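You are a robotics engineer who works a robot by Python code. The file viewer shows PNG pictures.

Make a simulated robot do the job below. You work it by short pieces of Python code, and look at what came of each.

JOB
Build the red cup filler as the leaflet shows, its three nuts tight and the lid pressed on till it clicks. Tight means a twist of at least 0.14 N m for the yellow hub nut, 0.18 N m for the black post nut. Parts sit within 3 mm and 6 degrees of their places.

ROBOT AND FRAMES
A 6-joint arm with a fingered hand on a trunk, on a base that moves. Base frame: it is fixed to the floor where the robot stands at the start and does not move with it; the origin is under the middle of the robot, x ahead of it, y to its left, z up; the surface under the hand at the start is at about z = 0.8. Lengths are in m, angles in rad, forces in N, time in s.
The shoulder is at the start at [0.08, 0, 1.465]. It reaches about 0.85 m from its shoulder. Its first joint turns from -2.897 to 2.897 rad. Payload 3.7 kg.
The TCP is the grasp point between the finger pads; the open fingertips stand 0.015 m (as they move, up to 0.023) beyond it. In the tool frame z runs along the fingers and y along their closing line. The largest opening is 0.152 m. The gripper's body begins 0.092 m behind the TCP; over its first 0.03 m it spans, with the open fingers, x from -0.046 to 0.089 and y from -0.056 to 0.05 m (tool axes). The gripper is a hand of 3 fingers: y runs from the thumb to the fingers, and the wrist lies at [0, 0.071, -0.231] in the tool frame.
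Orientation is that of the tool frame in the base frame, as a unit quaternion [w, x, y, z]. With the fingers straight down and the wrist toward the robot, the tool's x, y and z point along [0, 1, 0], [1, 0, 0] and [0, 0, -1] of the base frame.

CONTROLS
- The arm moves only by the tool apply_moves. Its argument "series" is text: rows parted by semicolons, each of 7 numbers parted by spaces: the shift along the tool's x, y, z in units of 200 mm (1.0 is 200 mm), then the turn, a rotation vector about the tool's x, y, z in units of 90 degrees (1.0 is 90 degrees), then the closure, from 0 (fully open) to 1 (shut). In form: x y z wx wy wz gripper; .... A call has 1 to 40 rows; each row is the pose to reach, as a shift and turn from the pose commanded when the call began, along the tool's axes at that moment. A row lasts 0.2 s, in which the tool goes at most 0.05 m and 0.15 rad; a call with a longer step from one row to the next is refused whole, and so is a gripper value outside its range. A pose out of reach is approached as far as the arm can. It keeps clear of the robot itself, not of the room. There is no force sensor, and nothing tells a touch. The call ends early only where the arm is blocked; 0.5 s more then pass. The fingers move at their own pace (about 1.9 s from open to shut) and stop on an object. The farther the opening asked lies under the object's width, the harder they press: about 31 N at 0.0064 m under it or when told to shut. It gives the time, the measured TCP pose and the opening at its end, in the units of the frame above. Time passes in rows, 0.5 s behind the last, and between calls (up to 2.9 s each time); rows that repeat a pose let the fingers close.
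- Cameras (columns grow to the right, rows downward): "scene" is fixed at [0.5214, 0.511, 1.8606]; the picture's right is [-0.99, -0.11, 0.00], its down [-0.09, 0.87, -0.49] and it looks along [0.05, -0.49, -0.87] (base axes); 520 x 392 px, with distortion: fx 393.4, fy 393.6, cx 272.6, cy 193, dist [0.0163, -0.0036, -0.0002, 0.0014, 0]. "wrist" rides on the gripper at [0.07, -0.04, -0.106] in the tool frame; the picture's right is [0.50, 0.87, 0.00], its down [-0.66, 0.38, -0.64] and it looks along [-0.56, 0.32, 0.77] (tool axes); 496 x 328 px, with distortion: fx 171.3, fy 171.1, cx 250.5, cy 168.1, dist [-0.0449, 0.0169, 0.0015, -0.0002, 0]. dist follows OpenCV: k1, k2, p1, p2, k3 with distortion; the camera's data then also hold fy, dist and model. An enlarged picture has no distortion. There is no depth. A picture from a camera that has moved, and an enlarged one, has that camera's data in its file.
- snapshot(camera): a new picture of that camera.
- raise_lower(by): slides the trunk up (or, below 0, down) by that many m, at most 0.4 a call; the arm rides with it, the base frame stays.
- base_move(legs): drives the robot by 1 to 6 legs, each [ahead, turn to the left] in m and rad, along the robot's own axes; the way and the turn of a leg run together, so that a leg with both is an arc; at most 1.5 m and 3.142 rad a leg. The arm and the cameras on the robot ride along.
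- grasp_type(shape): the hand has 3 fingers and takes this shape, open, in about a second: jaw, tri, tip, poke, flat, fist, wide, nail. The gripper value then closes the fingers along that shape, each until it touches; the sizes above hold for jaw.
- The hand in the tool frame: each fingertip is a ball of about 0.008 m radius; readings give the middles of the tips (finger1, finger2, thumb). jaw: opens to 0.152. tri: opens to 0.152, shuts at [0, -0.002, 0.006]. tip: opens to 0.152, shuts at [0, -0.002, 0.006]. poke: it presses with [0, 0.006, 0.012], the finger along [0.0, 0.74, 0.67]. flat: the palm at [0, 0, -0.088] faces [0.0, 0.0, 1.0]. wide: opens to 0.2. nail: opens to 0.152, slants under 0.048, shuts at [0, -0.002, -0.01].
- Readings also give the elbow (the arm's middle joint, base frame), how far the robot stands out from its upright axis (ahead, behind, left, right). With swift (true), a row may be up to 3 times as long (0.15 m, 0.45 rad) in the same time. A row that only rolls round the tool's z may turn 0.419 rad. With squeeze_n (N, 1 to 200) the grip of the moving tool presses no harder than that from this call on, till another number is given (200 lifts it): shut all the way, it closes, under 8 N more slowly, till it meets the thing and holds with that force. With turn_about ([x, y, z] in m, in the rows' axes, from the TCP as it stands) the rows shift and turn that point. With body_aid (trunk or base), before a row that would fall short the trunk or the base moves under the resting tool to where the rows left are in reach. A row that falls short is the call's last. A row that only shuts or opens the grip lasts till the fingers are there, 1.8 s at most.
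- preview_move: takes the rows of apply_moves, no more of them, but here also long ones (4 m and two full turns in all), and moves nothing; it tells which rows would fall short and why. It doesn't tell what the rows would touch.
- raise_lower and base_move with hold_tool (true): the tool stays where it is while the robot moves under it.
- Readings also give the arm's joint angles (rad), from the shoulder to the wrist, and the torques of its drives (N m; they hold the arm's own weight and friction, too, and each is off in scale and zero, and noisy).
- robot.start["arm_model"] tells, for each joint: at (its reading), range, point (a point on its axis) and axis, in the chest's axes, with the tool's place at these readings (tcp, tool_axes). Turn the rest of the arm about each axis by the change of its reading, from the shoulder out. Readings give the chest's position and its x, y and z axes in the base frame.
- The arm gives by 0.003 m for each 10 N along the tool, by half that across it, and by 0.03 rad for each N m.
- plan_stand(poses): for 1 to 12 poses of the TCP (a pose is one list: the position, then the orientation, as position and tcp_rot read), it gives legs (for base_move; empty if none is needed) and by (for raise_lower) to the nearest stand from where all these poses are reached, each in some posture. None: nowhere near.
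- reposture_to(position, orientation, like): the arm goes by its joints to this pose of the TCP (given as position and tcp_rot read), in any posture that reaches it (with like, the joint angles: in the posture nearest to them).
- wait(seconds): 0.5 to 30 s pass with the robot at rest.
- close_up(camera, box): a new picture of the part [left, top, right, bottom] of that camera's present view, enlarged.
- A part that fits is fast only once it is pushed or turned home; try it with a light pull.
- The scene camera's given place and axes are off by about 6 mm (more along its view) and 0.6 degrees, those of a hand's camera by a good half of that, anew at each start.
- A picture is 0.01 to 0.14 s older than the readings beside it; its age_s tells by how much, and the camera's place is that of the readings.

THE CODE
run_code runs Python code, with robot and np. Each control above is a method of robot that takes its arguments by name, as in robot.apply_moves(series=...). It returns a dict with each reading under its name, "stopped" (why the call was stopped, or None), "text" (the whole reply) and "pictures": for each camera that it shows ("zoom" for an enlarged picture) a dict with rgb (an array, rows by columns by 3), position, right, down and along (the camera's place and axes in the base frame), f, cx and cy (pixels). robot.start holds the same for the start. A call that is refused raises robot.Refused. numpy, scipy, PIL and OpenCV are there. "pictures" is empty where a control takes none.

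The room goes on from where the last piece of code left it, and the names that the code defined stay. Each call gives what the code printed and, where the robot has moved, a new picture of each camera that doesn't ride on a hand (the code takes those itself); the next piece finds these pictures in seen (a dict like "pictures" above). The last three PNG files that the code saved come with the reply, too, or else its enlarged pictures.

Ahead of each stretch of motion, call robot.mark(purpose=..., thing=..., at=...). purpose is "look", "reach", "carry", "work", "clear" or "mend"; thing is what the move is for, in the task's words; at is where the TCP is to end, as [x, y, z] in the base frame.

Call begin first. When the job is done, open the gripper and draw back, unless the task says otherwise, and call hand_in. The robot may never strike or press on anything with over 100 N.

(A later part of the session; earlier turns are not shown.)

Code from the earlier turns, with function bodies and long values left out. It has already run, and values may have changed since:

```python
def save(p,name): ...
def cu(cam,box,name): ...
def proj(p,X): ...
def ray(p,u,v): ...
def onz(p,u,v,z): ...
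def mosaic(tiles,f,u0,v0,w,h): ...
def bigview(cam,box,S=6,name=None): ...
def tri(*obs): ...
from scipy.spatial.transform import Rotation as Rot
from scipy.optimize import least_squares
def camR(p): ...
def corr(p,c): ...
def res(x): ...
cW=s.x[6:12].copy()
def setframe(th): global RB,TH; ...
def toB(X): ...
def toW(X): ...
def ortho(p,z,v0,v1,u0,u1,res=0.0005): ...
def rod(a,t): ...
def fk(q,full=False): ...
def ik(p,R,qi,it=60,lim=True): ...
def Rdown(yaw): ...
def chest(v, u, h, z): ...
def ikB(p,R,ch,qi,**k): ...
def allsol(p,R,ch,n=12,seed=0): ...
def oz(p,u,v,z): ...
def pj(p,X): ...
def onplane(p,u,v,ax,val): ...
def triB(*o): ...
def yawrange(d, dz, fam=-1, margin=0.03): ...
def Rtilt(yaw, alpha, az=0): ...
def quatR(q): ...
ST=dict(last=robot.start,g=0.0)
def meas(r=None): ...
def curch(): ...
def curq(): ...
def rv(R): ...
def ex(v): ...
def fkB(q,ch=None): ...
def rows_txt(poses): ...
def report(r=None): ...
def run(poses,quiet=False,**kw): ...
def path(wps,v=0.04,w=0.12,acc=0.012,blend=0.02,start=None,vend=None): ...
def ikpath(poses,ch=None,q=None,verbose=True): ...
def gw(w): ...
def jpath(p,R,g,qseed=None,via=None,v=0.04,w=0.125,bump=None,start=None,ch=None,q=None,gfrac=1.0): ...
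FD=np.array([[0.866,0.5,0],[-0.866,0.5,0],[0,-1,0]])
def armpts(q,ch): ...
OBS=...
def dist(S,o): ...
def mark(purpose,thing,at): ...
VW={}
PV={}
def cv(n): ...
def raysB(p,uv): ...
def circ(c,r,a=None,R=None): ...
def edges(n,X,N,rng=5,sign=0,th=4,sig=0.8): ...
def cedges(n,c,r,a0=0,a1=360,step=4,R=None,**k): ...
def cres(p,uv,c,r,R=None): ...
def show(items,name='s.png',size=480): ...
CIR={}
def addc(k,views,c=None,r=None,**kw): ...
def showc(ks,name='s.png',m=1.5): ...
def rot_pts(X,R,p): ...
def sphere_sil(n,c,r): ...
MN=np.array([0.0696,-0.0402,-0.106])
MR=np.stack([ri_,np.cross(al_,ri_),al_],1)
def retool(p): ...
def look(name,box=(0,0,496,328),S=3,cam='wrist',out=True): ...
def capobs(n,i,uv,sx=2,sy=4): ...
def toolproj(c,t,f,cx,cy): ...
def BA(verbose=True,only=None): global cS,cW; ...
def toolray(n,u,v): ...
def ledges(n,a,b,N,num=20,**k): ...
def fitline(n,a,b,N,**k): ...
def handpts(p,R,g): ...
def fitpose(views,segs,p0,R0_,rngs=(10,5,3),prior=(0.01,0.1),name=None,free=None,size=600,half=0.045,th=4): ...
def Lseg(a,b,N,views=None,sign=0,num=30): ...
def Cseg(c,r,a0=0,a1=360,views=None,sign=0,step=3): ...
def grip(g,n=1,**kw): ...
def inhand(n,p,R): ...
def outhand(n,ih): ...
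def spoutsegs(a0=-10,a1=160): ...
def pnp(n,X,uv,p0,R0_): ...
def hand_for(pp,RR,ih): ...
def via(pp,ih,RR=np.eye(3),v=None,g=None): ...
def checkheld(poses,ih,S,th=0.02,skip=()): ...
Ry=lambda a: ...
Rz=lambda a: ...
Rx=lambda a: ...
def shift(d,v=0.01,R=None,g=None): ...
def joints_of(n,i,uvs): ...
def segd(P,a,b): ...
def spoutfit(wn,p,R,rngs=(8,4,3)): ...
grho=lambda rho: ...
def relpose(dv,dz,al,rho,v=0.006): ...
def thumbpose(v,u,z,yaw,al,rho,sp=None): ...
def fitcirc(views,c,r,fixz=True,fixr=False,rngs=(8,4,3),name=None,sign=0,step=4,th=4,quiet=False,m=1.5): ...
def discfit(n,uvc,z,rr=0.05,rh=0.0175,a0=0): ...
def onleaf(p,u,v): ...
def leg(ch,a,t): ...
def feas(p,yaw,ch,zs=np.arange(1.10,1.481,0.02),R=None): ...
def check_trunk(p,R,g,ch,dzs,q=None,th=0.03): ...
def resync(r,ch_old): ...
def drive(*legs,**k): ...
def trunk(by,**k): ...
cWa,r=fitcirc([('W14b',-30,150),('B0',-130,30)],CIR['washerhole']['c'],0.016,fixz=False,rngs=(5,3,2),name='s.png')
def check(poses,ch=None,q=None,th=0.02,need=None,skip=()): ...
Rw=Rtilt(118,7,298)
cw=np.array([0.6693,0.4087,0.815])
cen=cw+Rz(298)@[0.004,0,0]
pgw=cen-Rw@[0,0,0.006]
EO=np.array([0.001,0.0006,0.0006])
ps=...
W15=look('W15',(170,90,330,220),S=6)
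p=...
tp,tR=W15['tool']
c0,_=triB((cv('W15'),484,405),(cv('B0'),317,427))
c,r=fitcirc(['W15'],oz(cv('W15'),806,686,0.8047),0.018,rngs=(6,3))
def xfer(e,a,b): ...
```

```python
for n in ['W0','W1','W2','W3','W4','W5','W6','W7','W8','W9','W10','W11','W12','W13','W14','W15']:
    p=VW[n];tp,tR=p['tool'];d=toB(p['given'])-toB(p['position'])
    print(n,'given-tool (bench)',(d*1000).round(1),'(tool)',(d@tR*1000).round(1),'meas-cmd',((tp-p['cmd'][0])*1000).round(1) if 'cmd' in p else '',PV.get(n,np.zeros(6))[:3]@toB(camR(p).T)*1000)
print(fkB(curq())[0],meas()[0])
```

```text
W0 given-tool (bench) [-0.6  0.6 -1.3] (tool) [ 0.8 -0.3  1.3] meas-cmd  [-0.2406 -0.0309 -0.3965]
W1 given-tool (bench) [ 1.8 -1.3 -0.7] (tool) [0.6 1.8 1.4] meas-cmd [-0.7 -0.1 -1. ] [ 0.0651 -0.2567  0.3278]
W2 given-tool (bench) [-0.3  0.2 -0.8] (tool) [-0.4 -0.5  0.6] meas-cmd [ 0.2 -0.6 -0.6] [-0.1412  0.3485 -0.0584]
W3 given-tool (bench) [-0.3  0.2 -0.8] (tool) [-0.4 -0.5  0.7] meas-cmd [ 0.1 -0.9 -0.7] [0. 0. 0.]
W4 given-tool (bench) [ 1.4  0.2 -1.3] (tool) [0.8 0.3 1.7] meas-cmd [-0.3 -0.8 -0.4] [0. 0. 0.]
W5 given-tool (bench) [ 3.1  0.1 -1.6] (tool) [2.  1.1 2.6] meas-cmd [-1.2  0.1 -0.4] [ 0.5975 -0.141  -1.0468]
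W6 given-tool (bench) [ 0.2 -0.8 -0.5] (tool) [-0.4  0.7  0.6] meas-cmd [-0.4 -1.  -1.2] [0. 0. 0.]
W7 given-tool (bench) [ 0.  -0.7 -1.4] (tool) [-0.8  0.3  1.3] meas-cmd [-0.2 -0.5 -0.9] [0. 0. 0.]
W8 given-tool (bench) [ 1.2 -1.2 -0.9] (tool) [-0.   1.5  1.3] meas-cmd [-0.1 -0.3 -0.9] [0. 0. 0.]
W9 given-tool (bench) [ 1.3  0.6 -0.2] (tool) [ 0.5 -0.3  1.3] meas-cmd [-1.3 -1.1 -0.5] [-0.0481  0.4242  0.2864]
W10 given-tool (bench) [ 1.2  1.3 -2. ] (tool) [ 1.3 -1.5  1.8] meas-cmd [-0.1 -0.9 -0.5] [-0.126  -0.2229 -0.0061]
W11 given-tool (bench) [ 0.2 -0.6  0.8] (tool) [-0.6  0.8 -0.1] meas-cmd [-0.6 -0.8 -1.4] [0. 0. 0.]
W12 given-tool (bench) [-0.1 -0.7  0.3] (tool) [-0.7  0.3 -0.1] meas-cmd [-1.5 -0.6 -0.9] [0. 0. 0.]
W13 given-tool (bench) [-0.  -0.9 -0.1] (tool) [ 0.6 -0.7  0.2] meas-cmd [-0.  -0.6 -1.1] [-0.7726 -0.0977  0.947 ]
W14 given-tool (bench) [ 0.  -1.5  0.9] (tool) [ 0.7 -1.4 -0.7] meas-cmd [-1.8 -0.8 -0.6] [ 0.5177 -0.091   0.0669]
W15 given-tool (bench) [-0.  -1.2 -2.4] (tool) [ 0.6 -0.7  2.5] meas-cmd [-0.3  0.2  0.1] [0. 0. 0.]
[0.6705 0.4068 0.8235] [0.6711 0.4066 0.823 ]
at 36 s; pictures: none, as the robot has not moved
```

```python
c0=np.array([0.669,0.4087,0.816])
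cb,_=fitcirc([('W14b',-20,140)],oz(cv('W14b'),367,440,0.816),0.0156,fixr=True,rngs=(8,4,3))
ca,_=fitcirc([('W15',-20,140)],oz(cv('W15'),484,405,0.816),0.0156,fixr=True,rngs=(8,4,3))
CIR['washer']=dict(c=c0.copy(),r=0.0156,obs={'W14':xfer(cedges('W14b',cb,0.0156,-20,140,rng=3),'W14b','W14'),'W15':cedges('W15',ca,0.0156,-20,140,rng=3),'B0':cedges('B0',cWa,0.0156,-130,30,rng=3)})
CIR['washerhole']=dict(c=c0.copy(),r=0.0055,obs={'W14':xfer(cedges('W14b',cb,0.0055,rng=4),'W14b','W14'),'W15':cedges('W15',ca,0.0055,rng=3)})
CIR['bhb']['obs'].pop('B0',None)
import copy
def setmode(wt):
    for n,p in VW.items():
        if p['cam']=='wrist':
            p['position']=wt*p['given']+(1-wt)*toW(p['tool'][0]+p['tool'][1]@MN)
for wt in (0,1,0.5):
    setmode(wt);print('---- weight of given',wt);BA(only=['washer','washerhole','bhb','deckhole','cup2','ynuthole'])
```

```text
circ [0.6691 0.4084 0.816 ] dia 31.2 res 0.51 n 33
circ [0.6707 0.4111 0.816 ] dia 31.2 res 0.38 n 37
---- weight of given 0
cost 138.83747567100994 cS [ -3.8659  -2.8725   9.5311 -15.7068   4.593   -5.575 ] +- [1.6 1.8 1.9 1.6 1.4 1.2]
cW [ 1.9917  1.3289 -1.7465  3.3163 10.4733 -2.9369] +- [0.3 0.5 0.7 1.3 1.4 1.2]
W0 [-0.04 -0.18  0.13  0.81 -0.39 -0.38]
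W1 [ 0.27  0.27 -0.09  0.28 -0.62 -1.33]
W10 [-0.1   0.16  0.03 -0.1  -0.07  0.03]
W13 [ 0.82  0.54 -0.99 -1.08  0.32 -0.42]
W14 [-0.55  0.96  0.06 -0.58 -0.35 -0.57]
W15 [-0.13 -1.5  -0.11  0.61 -0.48 -0.51]
W2 [-0.42 -0.24 -0.03 -0.66  0.45  1.04]
W5 [ 0.19 -0.72  0.91  0.55  1.09  1.53]
W9 [-0.   -0.32 -0.41  0.81  0.87  0.22]
tool obs [[0.8, 4.8], [4.3, 6.2], [-0.2, -0.6], [-0.4, -3.8]]
washer [0.6697 0.409  0.8161] 31.51 {'W14': (33, 0.14), 'W15': (37, 0.65), 'B0': (36, 0.4)}
washerhole [0.6698 0.4091 0.8161] 11.09 {'W14': (84, 0.12), 'W15': (89, 0.34)}
bhb [0.6548 0.4914 0.8062] 35.85 {'W14': (90, 0.11), 'W15': (90, 0.16)}
deckhole [0.4873 0.1994 0.9499] 32.31 {'W5': (60, 0.5), 'S5': (59, 0.62), 'W9': (90, 0.33)}
cup2 [0.4179 0.3976 0.8402] 29.72 {'W13': (73, 0.12), 'B0': (90, 0.08)}
ynuthole [ 0.6323 -0.0508  0.8244] 10.47 {'W1': (60, 0.06), 'S1': (60, 0.14), 'W0': (60, 0.09), 'W2': (60, 0.25), 'S2': (90, 0.22)}
---- weight of given 1
cost 140.6634126679403 cS [ -5.155   -3.1121  11.8967 -15.6016   5.4511  -4.4578] +- [1.6 1.8 2.  1.6 1.4 1.2]
cW [ 1.9417  2.027  -1.2208  3.0455  9.756  -2.047 ] +- [0.3 0.5 0.7 1.3 1.4 1.2]
W0 [-0.01  0.06  0.32  0.72 -0.66 -0.23]
W1 [-1.03 -0.29 -0.62  0.5  -1.04 -1.13]
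W10 [-0.16  0.78  0.14 -0.68 -0.2   0.22]
W13 [ 0.3   0.29 -0.61 -0.66  0.27 -0.66]
W14 [-0.42  0.37  1.15 -0.24 -0.42 -0.36]
W15 [-0.5  -0.42 -1.01  0.2  -0.62 -0.79]
W2 [ 0.68 -1.04  0.14 -0.43  0.69  1.4 ]
W5 [-0.88  0.37  0.25  0.2   0.45  1.37]
W9 [-0.16  0.01 -0.15  0.43  0.75  0.13]
tool obs [[1.7, 1.4], [4.4, 3.1], [0.4, -2.9], [0.2, -5.4]]
washer [0.6703 0.4082 0.8161] 31.38 {'W14': (33, 0.12), 'W15': (37, 0.61), 'B0': (36, 0.38)}
washerhole [0.6702 0.4082 0.8164] 10.98 {'W14': (84, 0.19), 'W15': (89, 0.3)}
bhb [0.6559 0.4913 0.8052] 35.93 {'W14': (90, 0.1), 'W15': (90, 0.17)}
deckhole [0.4881 0.1988 0.9489] 32.26 {'W5': (60, 0.51), 'S5': (59, 0.59), 'W9': (90, 0.33)}
cup2 [0.4189 0.3971 0.8399] 29.69 {'W13': (73, 0.1), 'B0': (90, 0.07)}
ynuthole [ 0.6327 -0.0514  0.8234] 10.46 {'W1': (60, 0.07), 'S1': (60, 0.14), 'W0': (60, 0.09), 'W2': (60, 0.24), 'S2': (90, 0.21)}
---- weight of given 0.5
cost 136.45608849093986 cS [ -4.5515  -3.0049  10.7427 -15.6496   5.0545  -5.0177] +- [1.6 1.8 1.9 1.6 1.4 1.1]
cW [ 1.9681  1.6644 -1.4712  3.1503 10.0887 -2.495 ] +- [0.3 0.5 0.7 1.3 1.4 1.2]
W0 [-0.02 -0.05  0.23  0.77 -0.54 -0.3 ]
W1 [-0.36 -0.   -0.35  0.39 -0.85 -1.23]
W10 [-0.13  0.47  0.09 -0.4  -0.13  0.13]
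W13 [ 0.55  0.42 -0.82 -0.88  0.31 -0.54]
W14 [-0.49  0.68  0.57 -0.43 -0.39 -0.47]
W15 [-0.31 -0.93 -0.55  0.44 -0.55 -0.66]
W2 [ 0.15 -0.62  0.06 -0.53  0.58  1.23]
W5 [-0.31 -0.16  0.56  0.39  0.73  1.46]
W9 [-0.06 -0.16 -0.28  0.62  0.83  0.18]
tool obs [[1.3, 3.1], [4.4, 4.7], [0.1, -1.7], [-0.1, -4.5]]
washer [0.67   0.4086 0.8162] 31.44 {'W14': (33, 0.12), 'W15': (37, 0.63), 'B0': (36, 0.39)}
washerhole [0.67   0.4087 0.8164] 11.03 {'W14': (84, 0.15), 'W15': (89, 0.31)}
bhb [0.6553 0.4914 0.8057] 35.9 {'W14': (90, 0.1), 'W15': (90, 0.17)}
deckhole [0.4877 0.1991 0.9494] 32.28 {'W5': (60, 0.5), 'S5': (59, 0.6), 'W9': (90, 0.33)}
cup2 [0.4184 0.3974 0.8401] 29.7 {'W13': (73, 0.11), 'B0': (90, 0.08)}
ynuthole [ 0.6325 -0.0511  0.8239] 10.47 {'W1': (60, 0.07), 'S1': (60, 0.14), 'W0': (60, 0.09), 'W2': (60, 0.24), 'S2': (90, 0.22)}
at 36 s; pictures: none, as the robot has not moved
```

```python
def retool(p):
    if 'given' not in p: p['given']=p['position'].copy()
    Rc=camR(p);U,_,Vt=np.linalg.svd(Rc);Rt=RB.T@(U@Vt)@MR.T
    p['tool']=(p['tool'][0],Rt);p['position']=0.5*p['given']+0.5*toW(p['tool'][0]+Rt@MN)
def tipsw(n):
    c=cv(n);Rt=toB(camR(c).T).T@(MR@ex(cW[3:])).T;pt=toB(c['position'])-Rt@(MN+MR@cW[:3]);return pt,Rt
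def inhand(n,p,R):
    tp,tR=tipsw(n);return tR.T@(p-tp),tR.T@R
def outhand(n,ih):
    tp,tR=tipsw(n);return tp+tR@ih[0],tR@ih[1]
p=CIR['washerhole']['c']
tp,tR=tipsw('W15');print(tp,'tips in bar frame',((tp+W15['tips']@tR.T-p)@Rz(298)*1000).round(1))
show([('W15',p,0.045,[circ(p,0.0157),circ(p,0.0055)]+[sphere_sil('W15',tp+tR@t,0.008) for t in W15['tips']])],size=800)
```

```text
[0.6708 0.4049 0.8217] tips in bar frame [[-12.4 -30.1  -3.2]
 [-12.3  28.   -2.1]
 [ 37.3  -1.2   2.9]]
at 36 s; pictures: s.png
```

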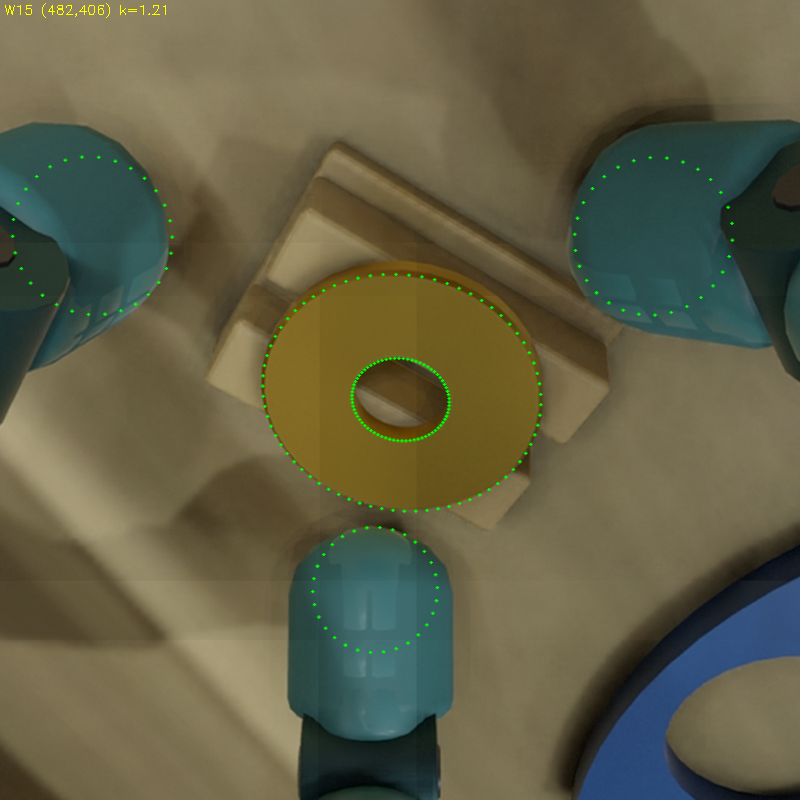

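```python
grip(grho(0.0185),squeeze_n=8)
W16=look('W16',(170,90,330,220),S=6)
```

```text
t 36.8 tcp [0.6707 0.4066 0.8232] err mm [-0.5954  0.1977  0.3214] rot err deg [-0.28 -0.21 -0.4 ] w 0.0284 stop None
  q [-0.515, 0.885, 0.0, 0.56, -0.777, -1.731, -1.241] tau [-0.22, 13.19, 0.35, 2.76, -0.6, -0.2, -0.12] chest [0.1815 0.0716 1.3004] tips [[0.018, 0.0101, 0.0044], [-0.0188, 0.011, 0.0048], [-0.0006, -0.0154, 0.0031]]
at 37 s; pictures: scene, W16.png
```

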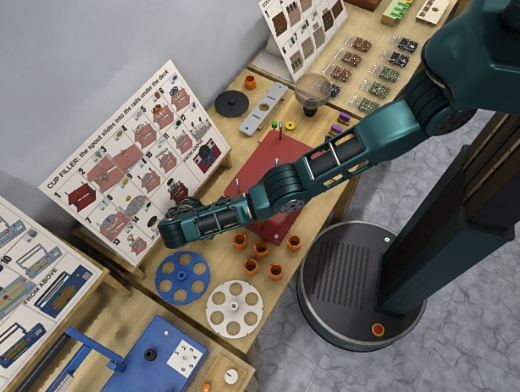

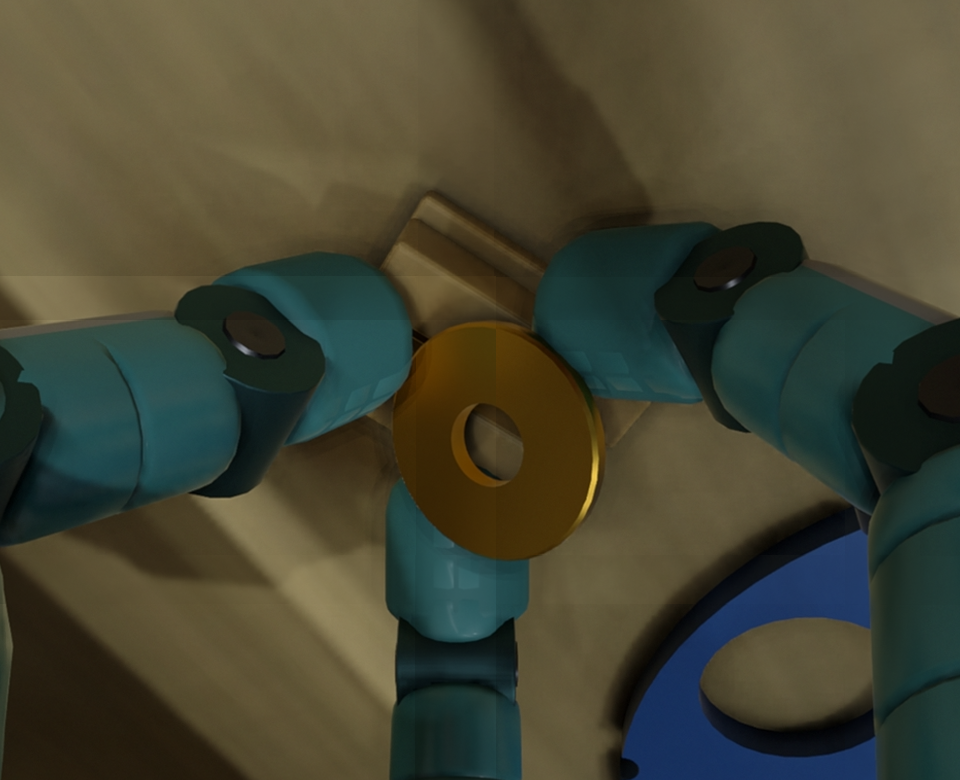

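```python
def circpnp(n,groups,p0,R0_):
    c=cv(n)
    def f(x):
        R=ex(np.r_[x[3:5],0])@R0_;p=p0+x[:3]
        return np.concatenate([cres(c,np.array(uv,float),p+R@[0,0,dz],r,R) for uv,r,dz in groups])
    s=least_squares(f,np.zeros(5),x_scale=1e-3);R=ex(np.r_[s.x[3:5],0])@R0_
    print('res',np.abs(s.fun).mean().round(2),p0+s.x[:3],'normal',R[:,2],'tilt',np.degrees(np.arccos(R[2,2])).round(1),'toward',np.degrees(np.arctan2(R[1,2],R[0,2])).round(0)%360)
    return p0+s.x[:3],R
G=[([(393,425),(412,365),(440,333),(480,328),(530,345),(570,385),(592,440),(588,500),(555,548),(510,559),(460,540),(415,490)],0.0157,0),([(452,440),(462,410),(480,403),(505,412),(523,450),(515,478),(495,487),(465,470)],0.0055,0)]
for a in (0,90,180,270):
    pw,Rw_=circpnp('W16',G,p+[0,0,0.005],Rz(a)@Ry(30)@Rz(-a))
```

```text
res 1.24 [0.669  0.4112 0.825 ] normal [ 0.3066 -0.4377  0.8452] tilt 32.3 toward 305.0
res 1.24 [0.669  0.4112 0.825 ] normal [ 0.3066 -0.4377  0.8452] tilt 32.3 toward 305.0
res 4.11 [0.6685 0.4121 0.8232] normal [-0.851  -0.2747  0.4477] tilt 63.4 toward 198.0
res 1.24 [0.669  0.4112 0.825 ] normal [ 0.3066 -0.4377  0.8452] tilt 32.3 toward 305.0
at 37 s; pictures: none, as the robot has not moved
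```

```python
PV['W16']=PV['W15'].copy()
pw,Rw_=circpnp('W16',G,p+[0,0,0.005],Rz(305)@Ry(30)@Rz(-305))
pw,Rw_=fitpose(['W16'],[Cseg((0,0,0),0.0157),Cseg((0,0,0),0.0055)],pw,Rw_,rngs=(4,3),name='s.png',half=0.035,size=800,prior=(0.01,0.01,0.01,1,1,0.001))
tp,tR=tipsw('W16');T=tp+W16['tips']@tR.T
L=(T-pw)@Rw_;print('tips in washer frame r,z,az',np.c_[np.hypot(L[:,0],L[:,1])*1000,L[:,2]*1000,np.degrees(np.arctan2(L[:,1],L[:,0]))].round(1))
print('bar frame',((T-p)@Rz(298)*1000).round(1),((pw-p)@Rz(298)*1000).round(1))
print(ST['last']['text'])
```

```text
res 1.24 [0.6687 0.4101 0.8249] normal [ 0.3063 -0.437   0.8457] tilt 32.3 toward 305.0
fit [0.6684 0.4092 0.8261] rot deg [28.43 17.1   0.67] med res 0.57 n 207
tips in washer frame r,z,az [[  17.9  -11.4 -147.6]
 [  19.   -10.9   24.4]
 [  20.1    6.8  -62. ]]
bar frame [[ -5.9 -19.3  -0.1]
 [ -6.6  17.5  -0.5]
 [ 19.3  -0.8   4.5]] [-1.2 -1.1  9.7]
clock: 36.8
position: [0.7795, 0.0872, 0.8232]
tcp_rot: [0.002, -0.024, 0.998, -0.064]
width: 0.0284
shape: jaw
fingertips: [[0.018, 0.0101, 0.0044], [-0.0188, 0.011, 0.0048], [-0.0006, -0.0154, 0.0031]]
joint angles: [-0.515, 0.885, 0.0, 0.56, -0.777, -1.731, -1.241]
joint torques: [-0.22, 13.19, 0.35, 2.76, -0.6, -0.2, -0.12]
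elbow: [0.537, 0.0897, 1.1112]
joints allow a turn about the tool's z of: [0.0, -1.571]
trunk travel left (down, up): [-0.66, 0.18]
robot x, y, heading: [0.1954, -0.0116, -0.12]
stands out: [0.624, 0.268, 0.327, 0.304]
chest position: [0.1948, -0.0113, 1.3004]
chest axes: [[0.9925, -0.122, 0.0], [0.122, 0.9925, 0.0], [0.0, 0.0, 1.0]]
at 37 s; pictures: s.png
```

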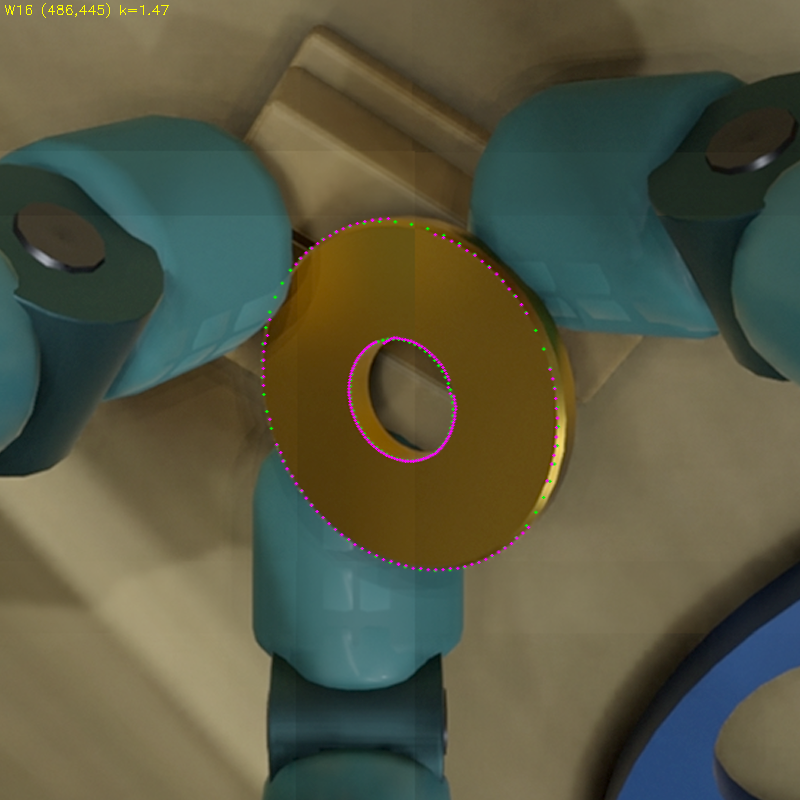

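```python
mark('mend','washer',ST['p'])
grip(grho(0.034))
W17=look('W17',(170,90,330,220),S=6)
PV['W17']=PV['W15'].copy()
```

```text
t 38.1 tcp [0.6707 0.4067 0.8229] err mm [-0.6374  0.2885  0.0214] rot err deg [-0.33 -0.1  -0.41] w 0.0508 stop None
  q [-0.515, 0.885, 0.0, 0.56, -0.777, -1.731, -1.241] tau [-0.19, 12.9, 0.14, 3.02, -0.63, -0.28, -0.09] chest [0.1816 0.0717 1.3004] tips [[0.0283, 0.017, 0.0057], [-0.0287, 0.0176, 0.0052], [0.0, -0.0345, 0.0053]]
at 38 s; pictures: scene, W17.png
```

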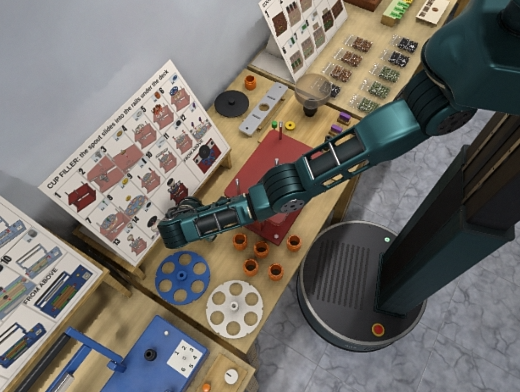

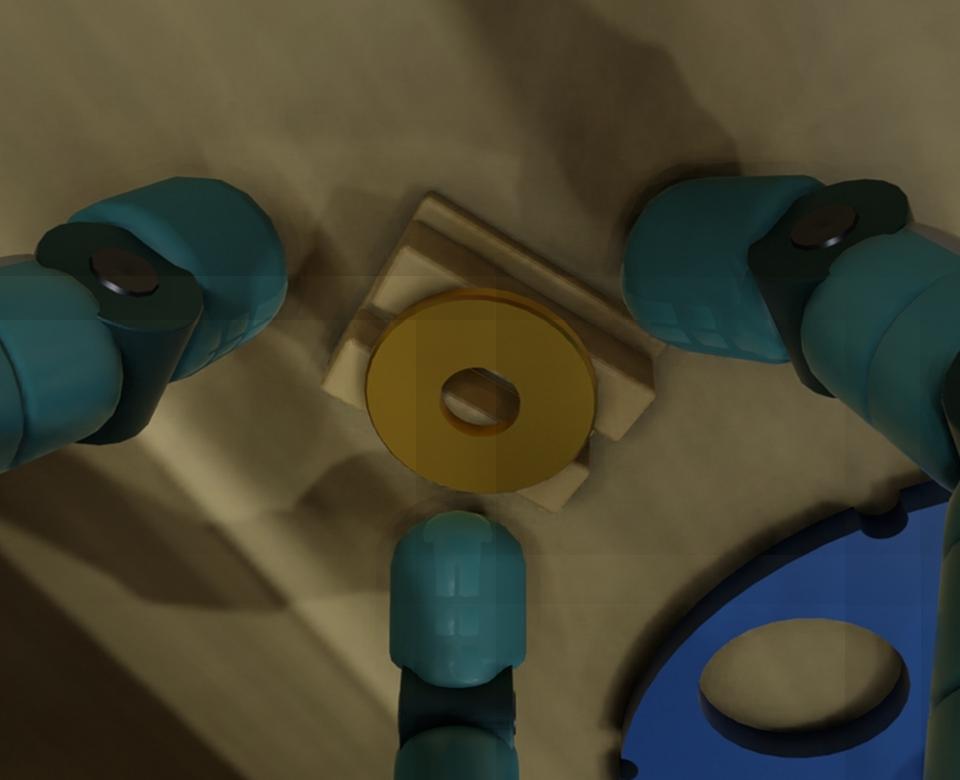

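```python
cw,_=fitcirc([('W17',-20,140)],oz(cv('W17'),481,402,0.8163),0.0157,fixr=True,rngs=(5,3));fitcirc(['W17'],cw,0.0055,fixr=True,rngs=(4,3))
tp,tR=tipsw('W17');EO=ST['p']-tp;print('cmd-true',EO*1000,np.degrees(rv(ST['R']@tR.T)))
for beta in (13,15,17,20):
    Rw=Rtilt(118,beta,298);pgw=cw+[0,0,-0.0013]-Rw@np.array([0,0.0275/2,0.0058])
    print(beta,pgw,feas(pgw+EO,0,curch(),zs=[1.26,1.28,1.30],R=Rw));check([(pgw,Rw,grho(0.033))],th=0.015)
```

```text
circ [0.6698 0.4079 0.8163] dia 31.4 res 0.32 n 40
circ [0.6698 0.4081 0.8163] dia 11.0 res 0.37 n 88
cmd-true [0.8948 1.4651 1.2393] [0.1871 0.1587 0.3167]
13 [0.6755 0.3972 0.8237] [(1.26, 0.15), (1.28, 0.22)]
rows 1 ik err 2e-05 limit margin 0.273 max step 0.25 end q [-0.53  0.98  0.    0.31 -0.85 -1.67 -1.13]
  near: {'table': (3.7, 0, 'fing'), 'deck': (8.2, 0, 'cam'), 'leaf': (7.8, 0, 'palm'), 'shelf': (-1.5, 0, 'fing')}
15 [0.6753 0.3975 0.8242] [(1.26, 0.16), (1.28, 0.24)]
rows 1 ik err 0.00383 limit margin 0.242 max step 0.11 end q [-0.55  0.88  0.    0.52 -0.88 -1.77 -1.21]
  near: {'table': (3.6, 0, 'fing'), 'deck': (12.1, 0, 'cam'), 'leaf': (9.0, 0, 'fing'), 'shelf': (-1.5, 0, 'fing')}
17 [0.6752 0.3978 0.8246] [(1.26, 0.17), (1.28, 0.2)]
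rows 1 ik err 0.01032 limit margin 0.0 max step 0.53 end q [-0.56  1.11  0.    0.03 -0.88 -1.6  -0.97]
  near: {'table': (3.5, 0, 'fing'), 'leaf': (9.7, 0, 'fing'), 'shelf': (-1.0, 0, 'fing')}
20 [0.6749 0.3982 0.8252] [(1.26, 0.2)]
rows 1 ik err 0.01538 limit margin 0.175 max step 0.17 end q [-0.58  0.86  0.    0.56 -0.95 -1.83 -1.22]
  near: {'table': (3.3, 0, 'fing'), 'leaf': (11.0, 0, 'fing'), 'shelf': (0.5, 0, 'fing')}
at 38 s; pictures: none, as the robot has not moved
```

```python
import itertools
OBS['shelf']=('b',[0.707,0.165,0.888],[0.90,0.605,0.903])
out=[]
for yaw,beta,gam in itertools.product((106,110,114,118,122),(12,15,18,21,24),(0,2,4)):
    Rw=Rot.from_rotvec(Rz(yaw+180)@[1,0,0]*np.radians(gam)).as_matrix()@Rtilt(yaw,beta,yaw+180)
    pgw=cw+[0,0,-0.0013]-Rw@np.array([0,0.0275/2,0.0058])
    S=handpts(pgw,Rw,grho(0.031));d=min(dist(S,OBS[k]).min() for k in ('shelf','leaf','deck','postL'))
    out.append((round(d*1000,1),yaw,beta,gam))
out.sort(reverse=True)
for d,yaw,beta,gam in out[:14]:
    Rw=Rot.from_rotvec(Rz(yaw+180)@[1,0,0]*np.radians(gam)).as_matrix()@Rtilt(yaw,beta,yaw+180)
    pgw=cw+[0,0,-0.0013]-Rw@np.array([0,0.0275/2,0.0058])
    print(d,yaw,beta,gam,Rw[:,2],feas(pgw+EO,0,curch(),zs=[1.26,1.28,1.30],R=Rw),feas(pgw+EO+[-0.02,0,0.04],0,curch(),zs=[1.26,1.28,1.30],R=Rw))
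```

```text
9.8 118 24 4 [ 0.2472 -0.3292 -0.9113] [(1.26, 0.17)] [(1.28, 0.04), (1.3, 0.08)]
9.5 114 24 4 [ 0.2237 -0.3457 -0.9113] [] [(1.3, 0.07)]
9.0 114 24 2 [ 0.1946 -0.3586 -0.913 ] [] [(1.28, 0.03), (1.3, 0.12)]
7.8 118 21 4 [ 0.2257 -0.2858 -0.9313] [(1.26, 0.15), (1.28, 0.22)] [(1.28, 0.03), (1.3, 0.08)]
7.8 114 24 0 [ 0.1654 -0.3716 -0.9135] [] [(1.28, 0.05)]
7.5 114 21 4 [ 0.2053 -0.3009 -0.9313] [(1.26, 0.15)] [(1.3, 0.05)]
7.4 118 24 2 [ 0.2191 -0.3442 -0.913 ] [] [(1.28, 0.04), (1.3, 0.09)]
7.0 122 24 4 [ 0.2696 -0.3112 -0.9113] [(1.26, 0.17), (1.28, 0.24)] [(1.26, 0.04), (1.28, 0.07), (1.3, 0.11)]
6.9 114 21 2 [ 0.1755 -0.3141 -0.933 ] [] [(1.3, 0.07)]
6.9 110 24 4 [ 0.199  -0.3604 -0.9113] [] []
6.5 110 24 2 [ 0.1691 -0.3713 -0.913 ] [] [(1.28, 0.08)]
6.2 114 21 0 [ 0.1458 -0.3274 -0.9336] [] [(1.28, 0.03), (1.3, 0.1)]
6.0 118 18 4 [ 0.2037 -0.2417 -0.9487] [(1.26, 0.14), (1.28, 0.2), (1.3, 0.29)] [(1.28, 0.03), (1.3, 0.08)]
5.6 114 18 4 [ 0.1863 -0.2553 -0.9487] [(1.26, 0.12), (1.28, 0.21)] [(1.3, 0.05)]
at 38 s; pictures: none, as the robot has not moved
```

```python
Rw=Rot.from_rotvec(Rz(298)@[1,0,0]*np.radians(3.5)).as_matrix()@Rtilt(118,18,298)
pgw=cw+[0,0,-0.0010]-Rw@np.array([0,0.0275/2,0.0055])
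ps=path([(pgw+EO,Rw,None,0.02)]);check([(p-EO,R,g) for p,R,g in ps],th=0.012);ikpath(ps)
print(robot.preview_move(series=rows_txt(ps))['text'])
mark('mend','washer',pgw)
run(ps)
W18=look('W18',(170,70,330,200),S=6)
def locate(n,segs,p0,R0_=np.eye(3),**k):
    """correct the pose of view n so that a known, fixed thing fits"""
    p,R=fitpose([n],segs,p0,R0_,**k);d=np.array(p0)-p;PV[n]=PV.get(n,np.zeros(6))+np.r_[toB(camR(VW[n]).T)@d,0,0,0];print('view shift',d*1000);return d
WS=[Cseg((0,0,0),0.0157,-20,140),Cseg((0,0,0),0.0055)]
c0,_=fitcirc([('W18',-20,140)],cw,0.0157,fixr=True,rngs=(20,10,5))
p,R=fitpose(['W18'],WS,c0,np.eye(3),prior=(0.01,1e-4),rngs=(5,3),name='s.png',half=0.04)
tp,tR=tipsw('W18');print('tips at pinch, bar frame',((tp+(W18['tips']-0.006*FD)@tR.T-p)@Rz(298)*1000).round(1))
```

```text
rows 5 ik err 2e-05 limit margin 0.216 max step 0.12 end q [-0.57  0.99  0.    0.25 -0.93 -1.68 -1.02]
  near: {'table': (1.4, 4, 'fing'), 'deck': (6.1, 0, 'cam'), 'leaf': (8.6, 0, 'palm'), 'shelf': (4.2, 2, 'fing')}
rows 5 ik err 0.00089 limit margin 0.246 max step 0.12 end q [-0.57  0.98  0.    0.28 -0.93 -1.69 -1.04]
every row is in reach
fingertips at the last pose, as now bent (base frame): [[0.75, 0.091, 0.813], [0.808, 0.094, 0.816], [0.781, 0.044, 0.83]]
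t 39.7 tcp [0.6731 0.397  0.8262] err mm [-2.4254 -2.021   0.1986] rot err deg [ 0.03 -0.19 -0.02] w 0.051 stop None
  q [-0.578, 0.93, 0.0, 0.38, -0.935, -1.728, -1.08] tau [0.81, 13.62, -0.03, 2.32, -0.72, -0.26, -0.08] chest [0.1816 0.0715 1.3004] tips [[0.0283, 0.017, 0.0057], [-0.0287, 0.0176, 0.0052], [0.0, -0.0345, 0.0053]]
circ [0.6699 0.409  0.8163] dia 31.4 res 0.45 n 37
fit [0.6693 0.4084 0.8174] rot deg [-0.  0.  0.] med res 0.43 n 168
tips at pinch, bar frame [[  0.8 -24.9  -3.1]
 [  0.1  21.6   0.2]
 [ 41.   -2.7  12. ]]
at 40 s; pictures: scene, W18.png, s.png
```

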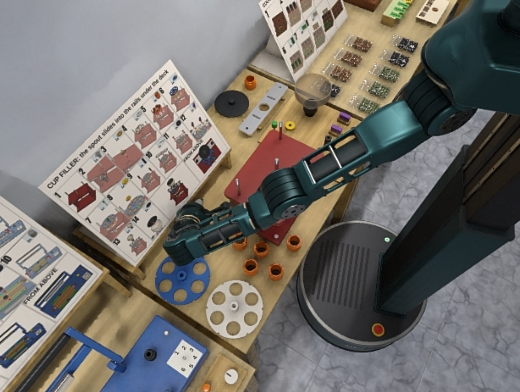

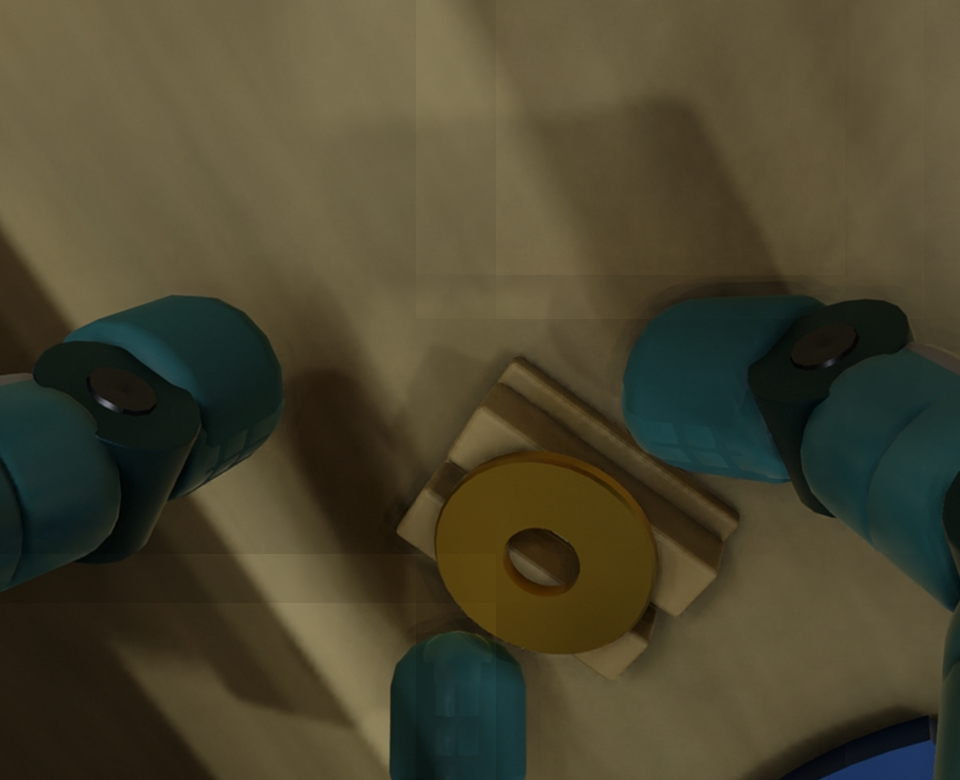

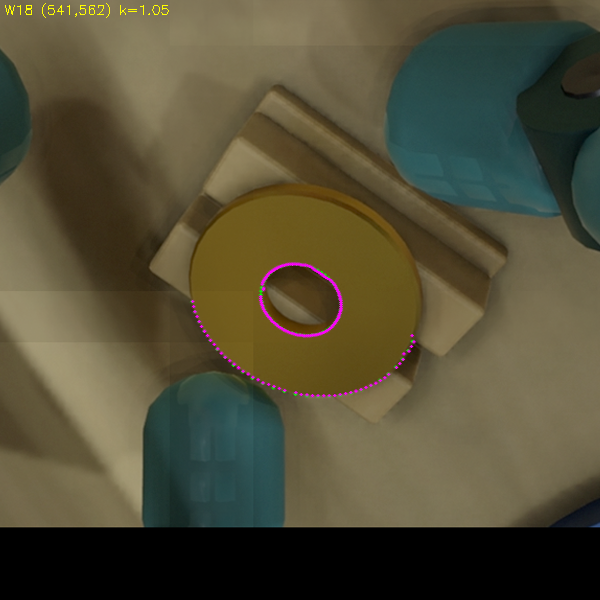

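```python
grip(grho(0.0260),squeeze_n=8)
W19=look('W19',(170,70,330,200),S=6)
FULL=[Cseg((0,0,0),0.0157,-20,140),Cseg((0,0,0),0.0055)]
p,R=fitpose(['W19'],FULL,p,np.eye(3),prior=(0.01,0.01,0.01,1,1,0.001),rngs=(14,8,4,3),name='s.png',half=0.04)
tp,tR=tipsw('W19');L=(tp+W19['tips']@tR.T-p)@R;print(np.c_[np.hypot(L[:,0],L[:,1])*1000,L[:,2]*1000,np.degrees(np.arctan2(L[:,1],L[:,0]))].round(1))
```

```text
t 41.2 tcp [0.6731 0.3974 0.8266] err mm [-2.3699 -1.6648  0.5986] rot err deg [ 0.03 -0.19 -0.02] w 0.0357 stop None
  q [-0.578, 0.93, 0.0, 0.382, -0.935, -1.728, -1.08] tau [-0.11, 12.76, 0.43, 2.43, -0.52, -0.27, -0.07] chest [0.1814 0.0716 1.3004] tips [[0.0226, 0.0134, 0.0053], [-0.0228, 0.0132, 0.0061], [0.0001, -0.0242, 0.0063]]
fit [0.6682 0.4063 0.8184] rot deg [-0.82  0.89 -0.  ] med res 0.34 n 160
[[  22.1   -3.6 -153.1]
 [  23.2   -0.4   27.9]
 [  35.7    8.9  -62.9]]
at 41 s; pictures: scene, W19.png, s.png
```

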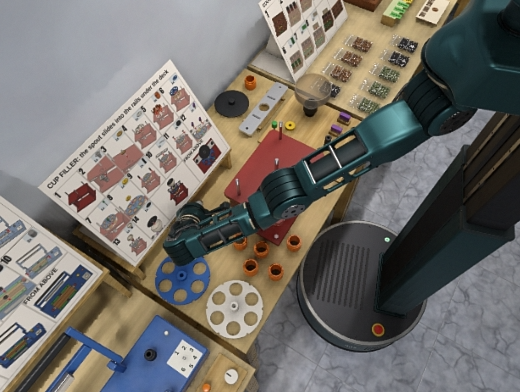

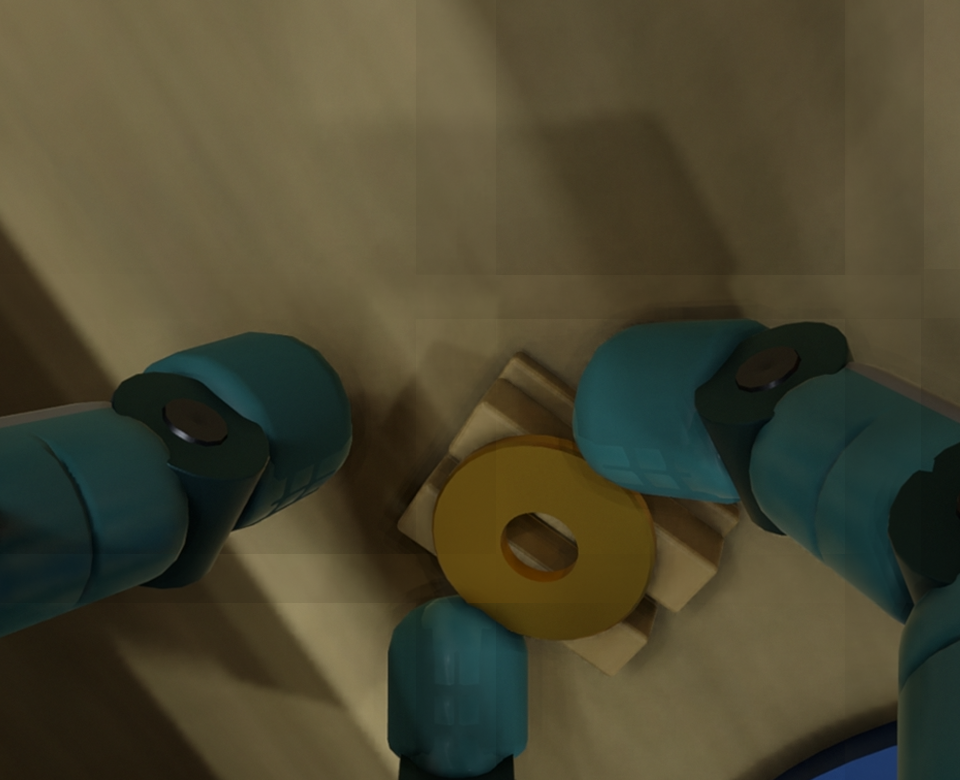

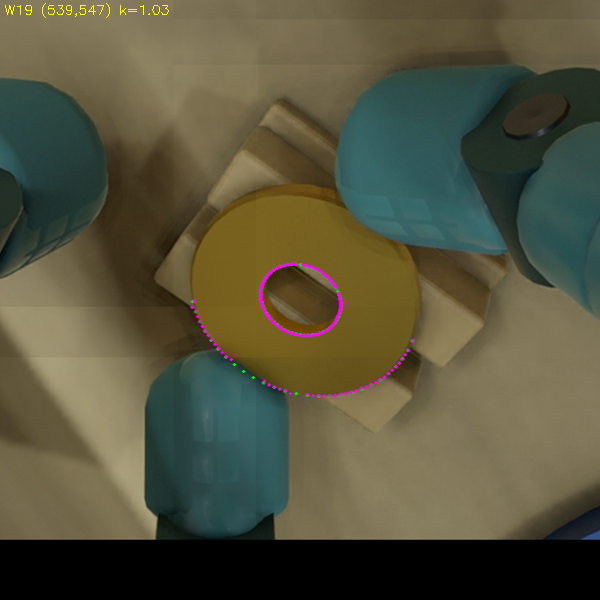

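```python
ihW=inhand('W19',p,R);print(ihW[0])
ps=path([shift([-0.003,-0.001,0.008],0.005),shift([-0.03,-0.003,0.03],0.015)],blend=0.004);check([(p_-EO,R_,g) for p_,R_,g in ps],th=0.012,need=0.0)
mark('carry','washer',[0.5377,0.1991,0.965])
run(ps)
W20=look('W20',(170,70,330,200),S=6)
p,R=fitpose(['W20'],FULL,*outhand('W20',ihW),prior=(0.01,0.01,0.01,1,1,0.001),rngs=(10,6,3),name='s.png',half=0.04)
print(inhand('W20',p,R)[0])
```

```text
[0.0003 0.0125 0.0038]
rows 5 ik err 1e-05 limit margin 0.067 max step 0.15 end q [-0.62  0.74  0.    0.89 -0.99 -1.94 -1.33]
  near: {'table': (7.4, 0, 'fing'), 'shelf': (7.2, 0, 'fing')}
t 42.6 tcp [0.644  0.3956 0.855 ] err mm [-1.5063 -0.4727 -1.0014] rot err deg [-0.02 -0.34 -0.01] w 0.0358 stop None
  q [-0.62, 0.737, 0.0, 0.897, -0.997, -1.944, -1.33] tau [-0.31, 12.33, 0.35, 1.99, -0.63, -0.18, -0.08] chest [0.1815 0.0717 1.3004] tips [[0.0226, 0.0134, 0.0053], [-0.0228, 0.0132, 0.0061], [-0.0006, -0.0252, 0.0057]]
fit [0.6346 0.4002 0.8558] rot deg [-6.81  9.36  0.01] med res 0.77 n 41
[ 0.0052  0.0079 -0.0039]
at 43 s; pictures: scene, W20.png, s.png
```

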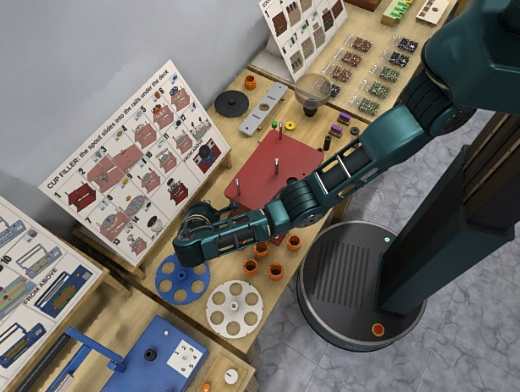

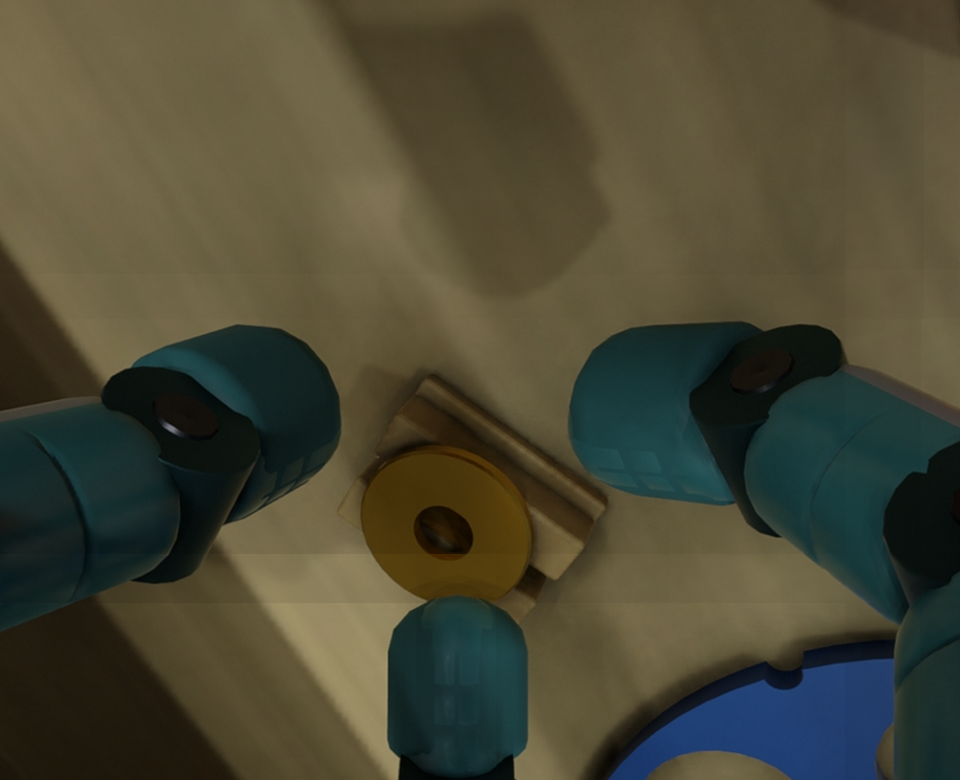

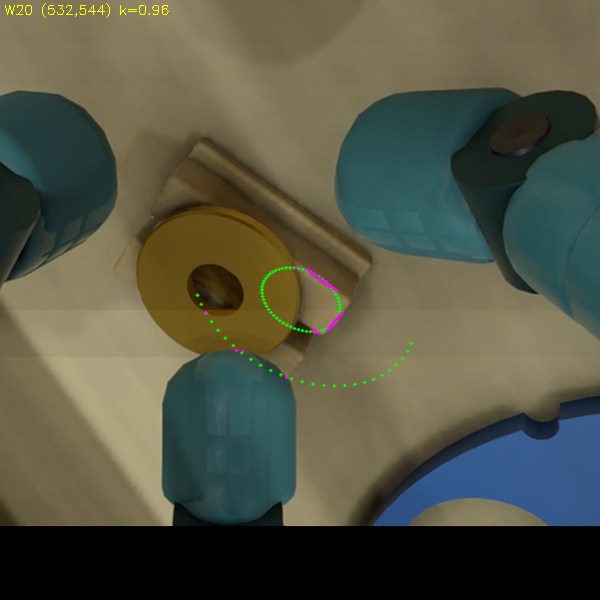

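```python
w=cv('W20');c0=oz(w,444,531,0.8163)
c1,_=fitcirc(['W20'],c0,0.0055,fixr=True,rngs=(5,3))
print('cradle corner now',oz(w,429,376,0.801),'in W17',oz(cv('W17'),430,191,0.801),'W19',oz(cv('W19'),518,352,0.801),'W18',oz(cv('W18'),517,357,0.801))
print('washer W19',oz(cv('W19'),539,546,0.8163),'W18',oz(cv('W18'),541,561,0.8163))
```

```text
circ [0.6703 0.4084 0.8163] dia 11.0 res 0.39 n 88
cradle corner now [0.6648 0.3851 0.801 ] in W17 [0.6644 0.3837 0.801 ] W19 [0.6644 0.3843 0.801 ] W18 [0.6646 0.3844 0.801 ]
washer W19 [0.6691 0.407  0.8163] W18 [0.6697 0.4087 0.8163]
at 43 s; pictures: none, as the robot has not moved
```

```python
cw=np.array([0.6701,0.4080,0.8163])
mark('mend','washer',pgw)
trunk(-0.015)
EO=np.array([0.0010,0.0010,0.0010])
pgw=cw+[0,0,-0.0012]-Rw@np.array([0,0.0268/2,0.0057])
ps=path([(pgw+EO+[-0.012,0,0.015],Rw,grho(0.033),0.008),(pgw+EO+[-0.001,0,0.011],Rw,None,0.006),(pgw+EO,Rw,None,0.005)],blend=0.003)
check([(p_-EO,R_,g) for p_,R_,g in ps],th=0.012,need=0.0)
for p_,R_,g in ps: print((((p_-EO+(0.008+0.076*(1-g))*FD@R_.T+R_@[0,0,0.006])-cw)@Rz(298)*1000).round(0).ravel())
```

```text
t 43.5 tcp [0.6445 0.3946 0.8397] err mm [-1.0442 -1.471  -0.8014] rot err deg [ 0.09 -0.3  -0.12] w 0.0358 stop None
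  q [-0.62, 0.74, 0.0, 0.888, -0.997, -1.943, -1.325] tau [-0.12, 12.47, 0.43, 2.21, -0.68, -0.06, -0.03] chest [0.1807 0.0723 1.2849] tips [[0.0226, 0.0134, 0.0053], [-0.0228, 0.0132, 0.0061], [-0.0006, -0.0252, 0.0057]]
rows 7 ik err 0.0 limit margin 0.088 max step 0.06 end q [-0.57  0.89  0.    0.53 -0.95 -1.78 -1.17]
  near: {'table': (1.5, 6, 'fing'), 'leaf': (10.8, 4, 'fing'), 'shelf': (5.1, 6, 'fing')}
[-10. -46.  12. -10.   3.  15.  31. -22.  26.]
[ -9. -42.  11.  -9.  13.  14.  36. -15.  27.]
[ -7. -37.  10.  -7.  20.  13.  40.  -9.  27.]
[ -5. -32.   8.  -5.  25.  12.  42.  -5.  25.]
[ -3. -29.   5.  -3.  28.   8.  44.  -2.  22.]
[ -3. -29.   0.  -3.  28.   4.  44.  -1.  17.]
[ -3. -28.  -4.  -3.  29.  -1.  44.  -1.  13.]
at 43 s; pictures: scene
```

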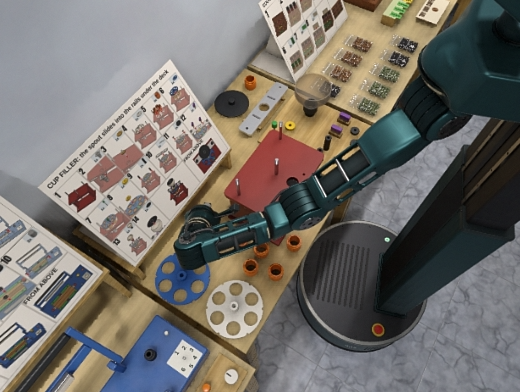

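```python
run(ps)
W21=look('W21',(170,70,330,200),S=6,out=False)
c0,_=fitcirc([('W21',-20,140)],cw,0.0157,fixr=True,rngs=(20,10,5))
p,R=fitpose(['W21'],WS,c0,np.eye(3),prior=(0.01,1e-4),rngs=(5,3),name='s.png',half=0.04)
tp,tR=tipsw('W21');print('tips at pinch, bar frame',((tp+(W21['tips']-0.006*FD)@tR.T-p)@Rz(298)*1000).round(1))
```

```text
t 45.2 tcp [0.6733 0.3975 0.8263] err mm [-2.4136 -1.5776  0.656 ] rot err deg [ 0.09 -0.3  -0.12] w 0.049 stop None
  q [-0.578, 0.887, 0.0, 0.532, -0.953, -1.789, -1.168] tau [-0.63, 12.2, -0.08, 2.47, -0.72, -0.38, -0.15] chest [0.1808 0.0724 1.285 ] tips [[0.0289, 0.0173, 0.0056], [-0.0282, 0.0158, 0.0057], [0.0005, -0.0335, 0.0059]]
circ [0.6702 0.4077 0.8163] dia 31.4 res 0.42 n 40
fit [0.6695 0.407  0.8176] rot deg [-0.  0. -0.] med res 0.45 n 171
tips at pinch, bar frame [[ -1.  -23.8  -3.3]
 [  0.5  22.7   0.1]
 [ 38.9  -1.6  10.8]]
at 45 s; pictures: scene, s.png
```

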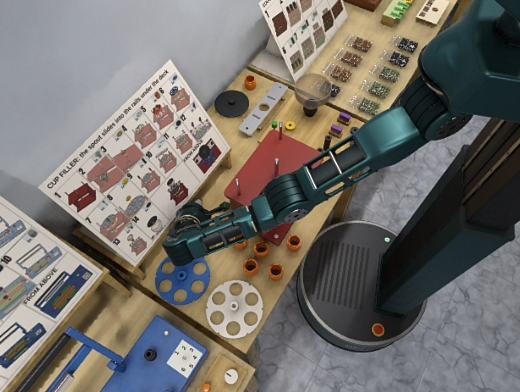

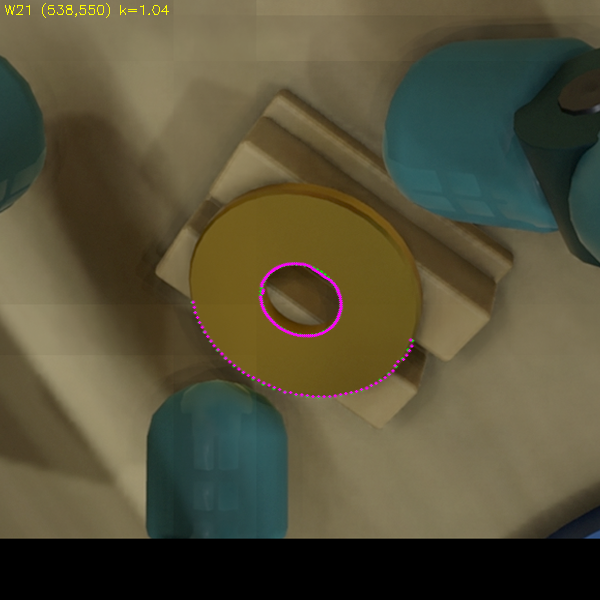

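```python
grip(grho(0.0232),squeeze_n=12)
W22=look('W22',(170,70,330,200),S=6)
p,R=fitpose(['W22'],FULL,p,np.eye(3),prior=(0.01,0.01,0.01,1,1,0.001),rngs=(14,8,4,3),name='s.png',half=0.04)
tp,tR=tipsw('W22');L=(tp+W22['tips']@tR.T-p)@R;print(np.c_[np.hypot(L[:,0],L[:,1])*1000,L[:,2]*1000,np.degrees(np.arctan2(L[:,1],L[:,0]))].round(1))
```

```text
t 46.5 tcp [0.6731 0.3974 0.8267] err mm [-2.5951 -1.6616  1.056 ] rot err deg [ 0.09 -0.3  -0.12] w 0.0312 stop None
  q [-0.578, 0.885, 0.0, 0.536, -0.953, -1.791, -1.169] tau [0.18, 13.05, 0.28, 2.87, -0.6, -0.29, -0.16] chest [0.1806 0.0721 1.285 ] tips [[0.0178, 0.0094, 0.003], [-0.0167, 0.0102, 0.0037], [-0.0001, -0.0116, 0.0009]]
fit [0.6425 0.3851 0.8696] rot deg [-14.95  31.35  -0.  ] med res 0.29 n 38
[[ 41.9 -32.8  31.6]
 [ 69.4 -12.   30.8]
 [ 52.9 -14.5  10. ]]
at 47 s; pictures: scene, W22.png, s.png
```

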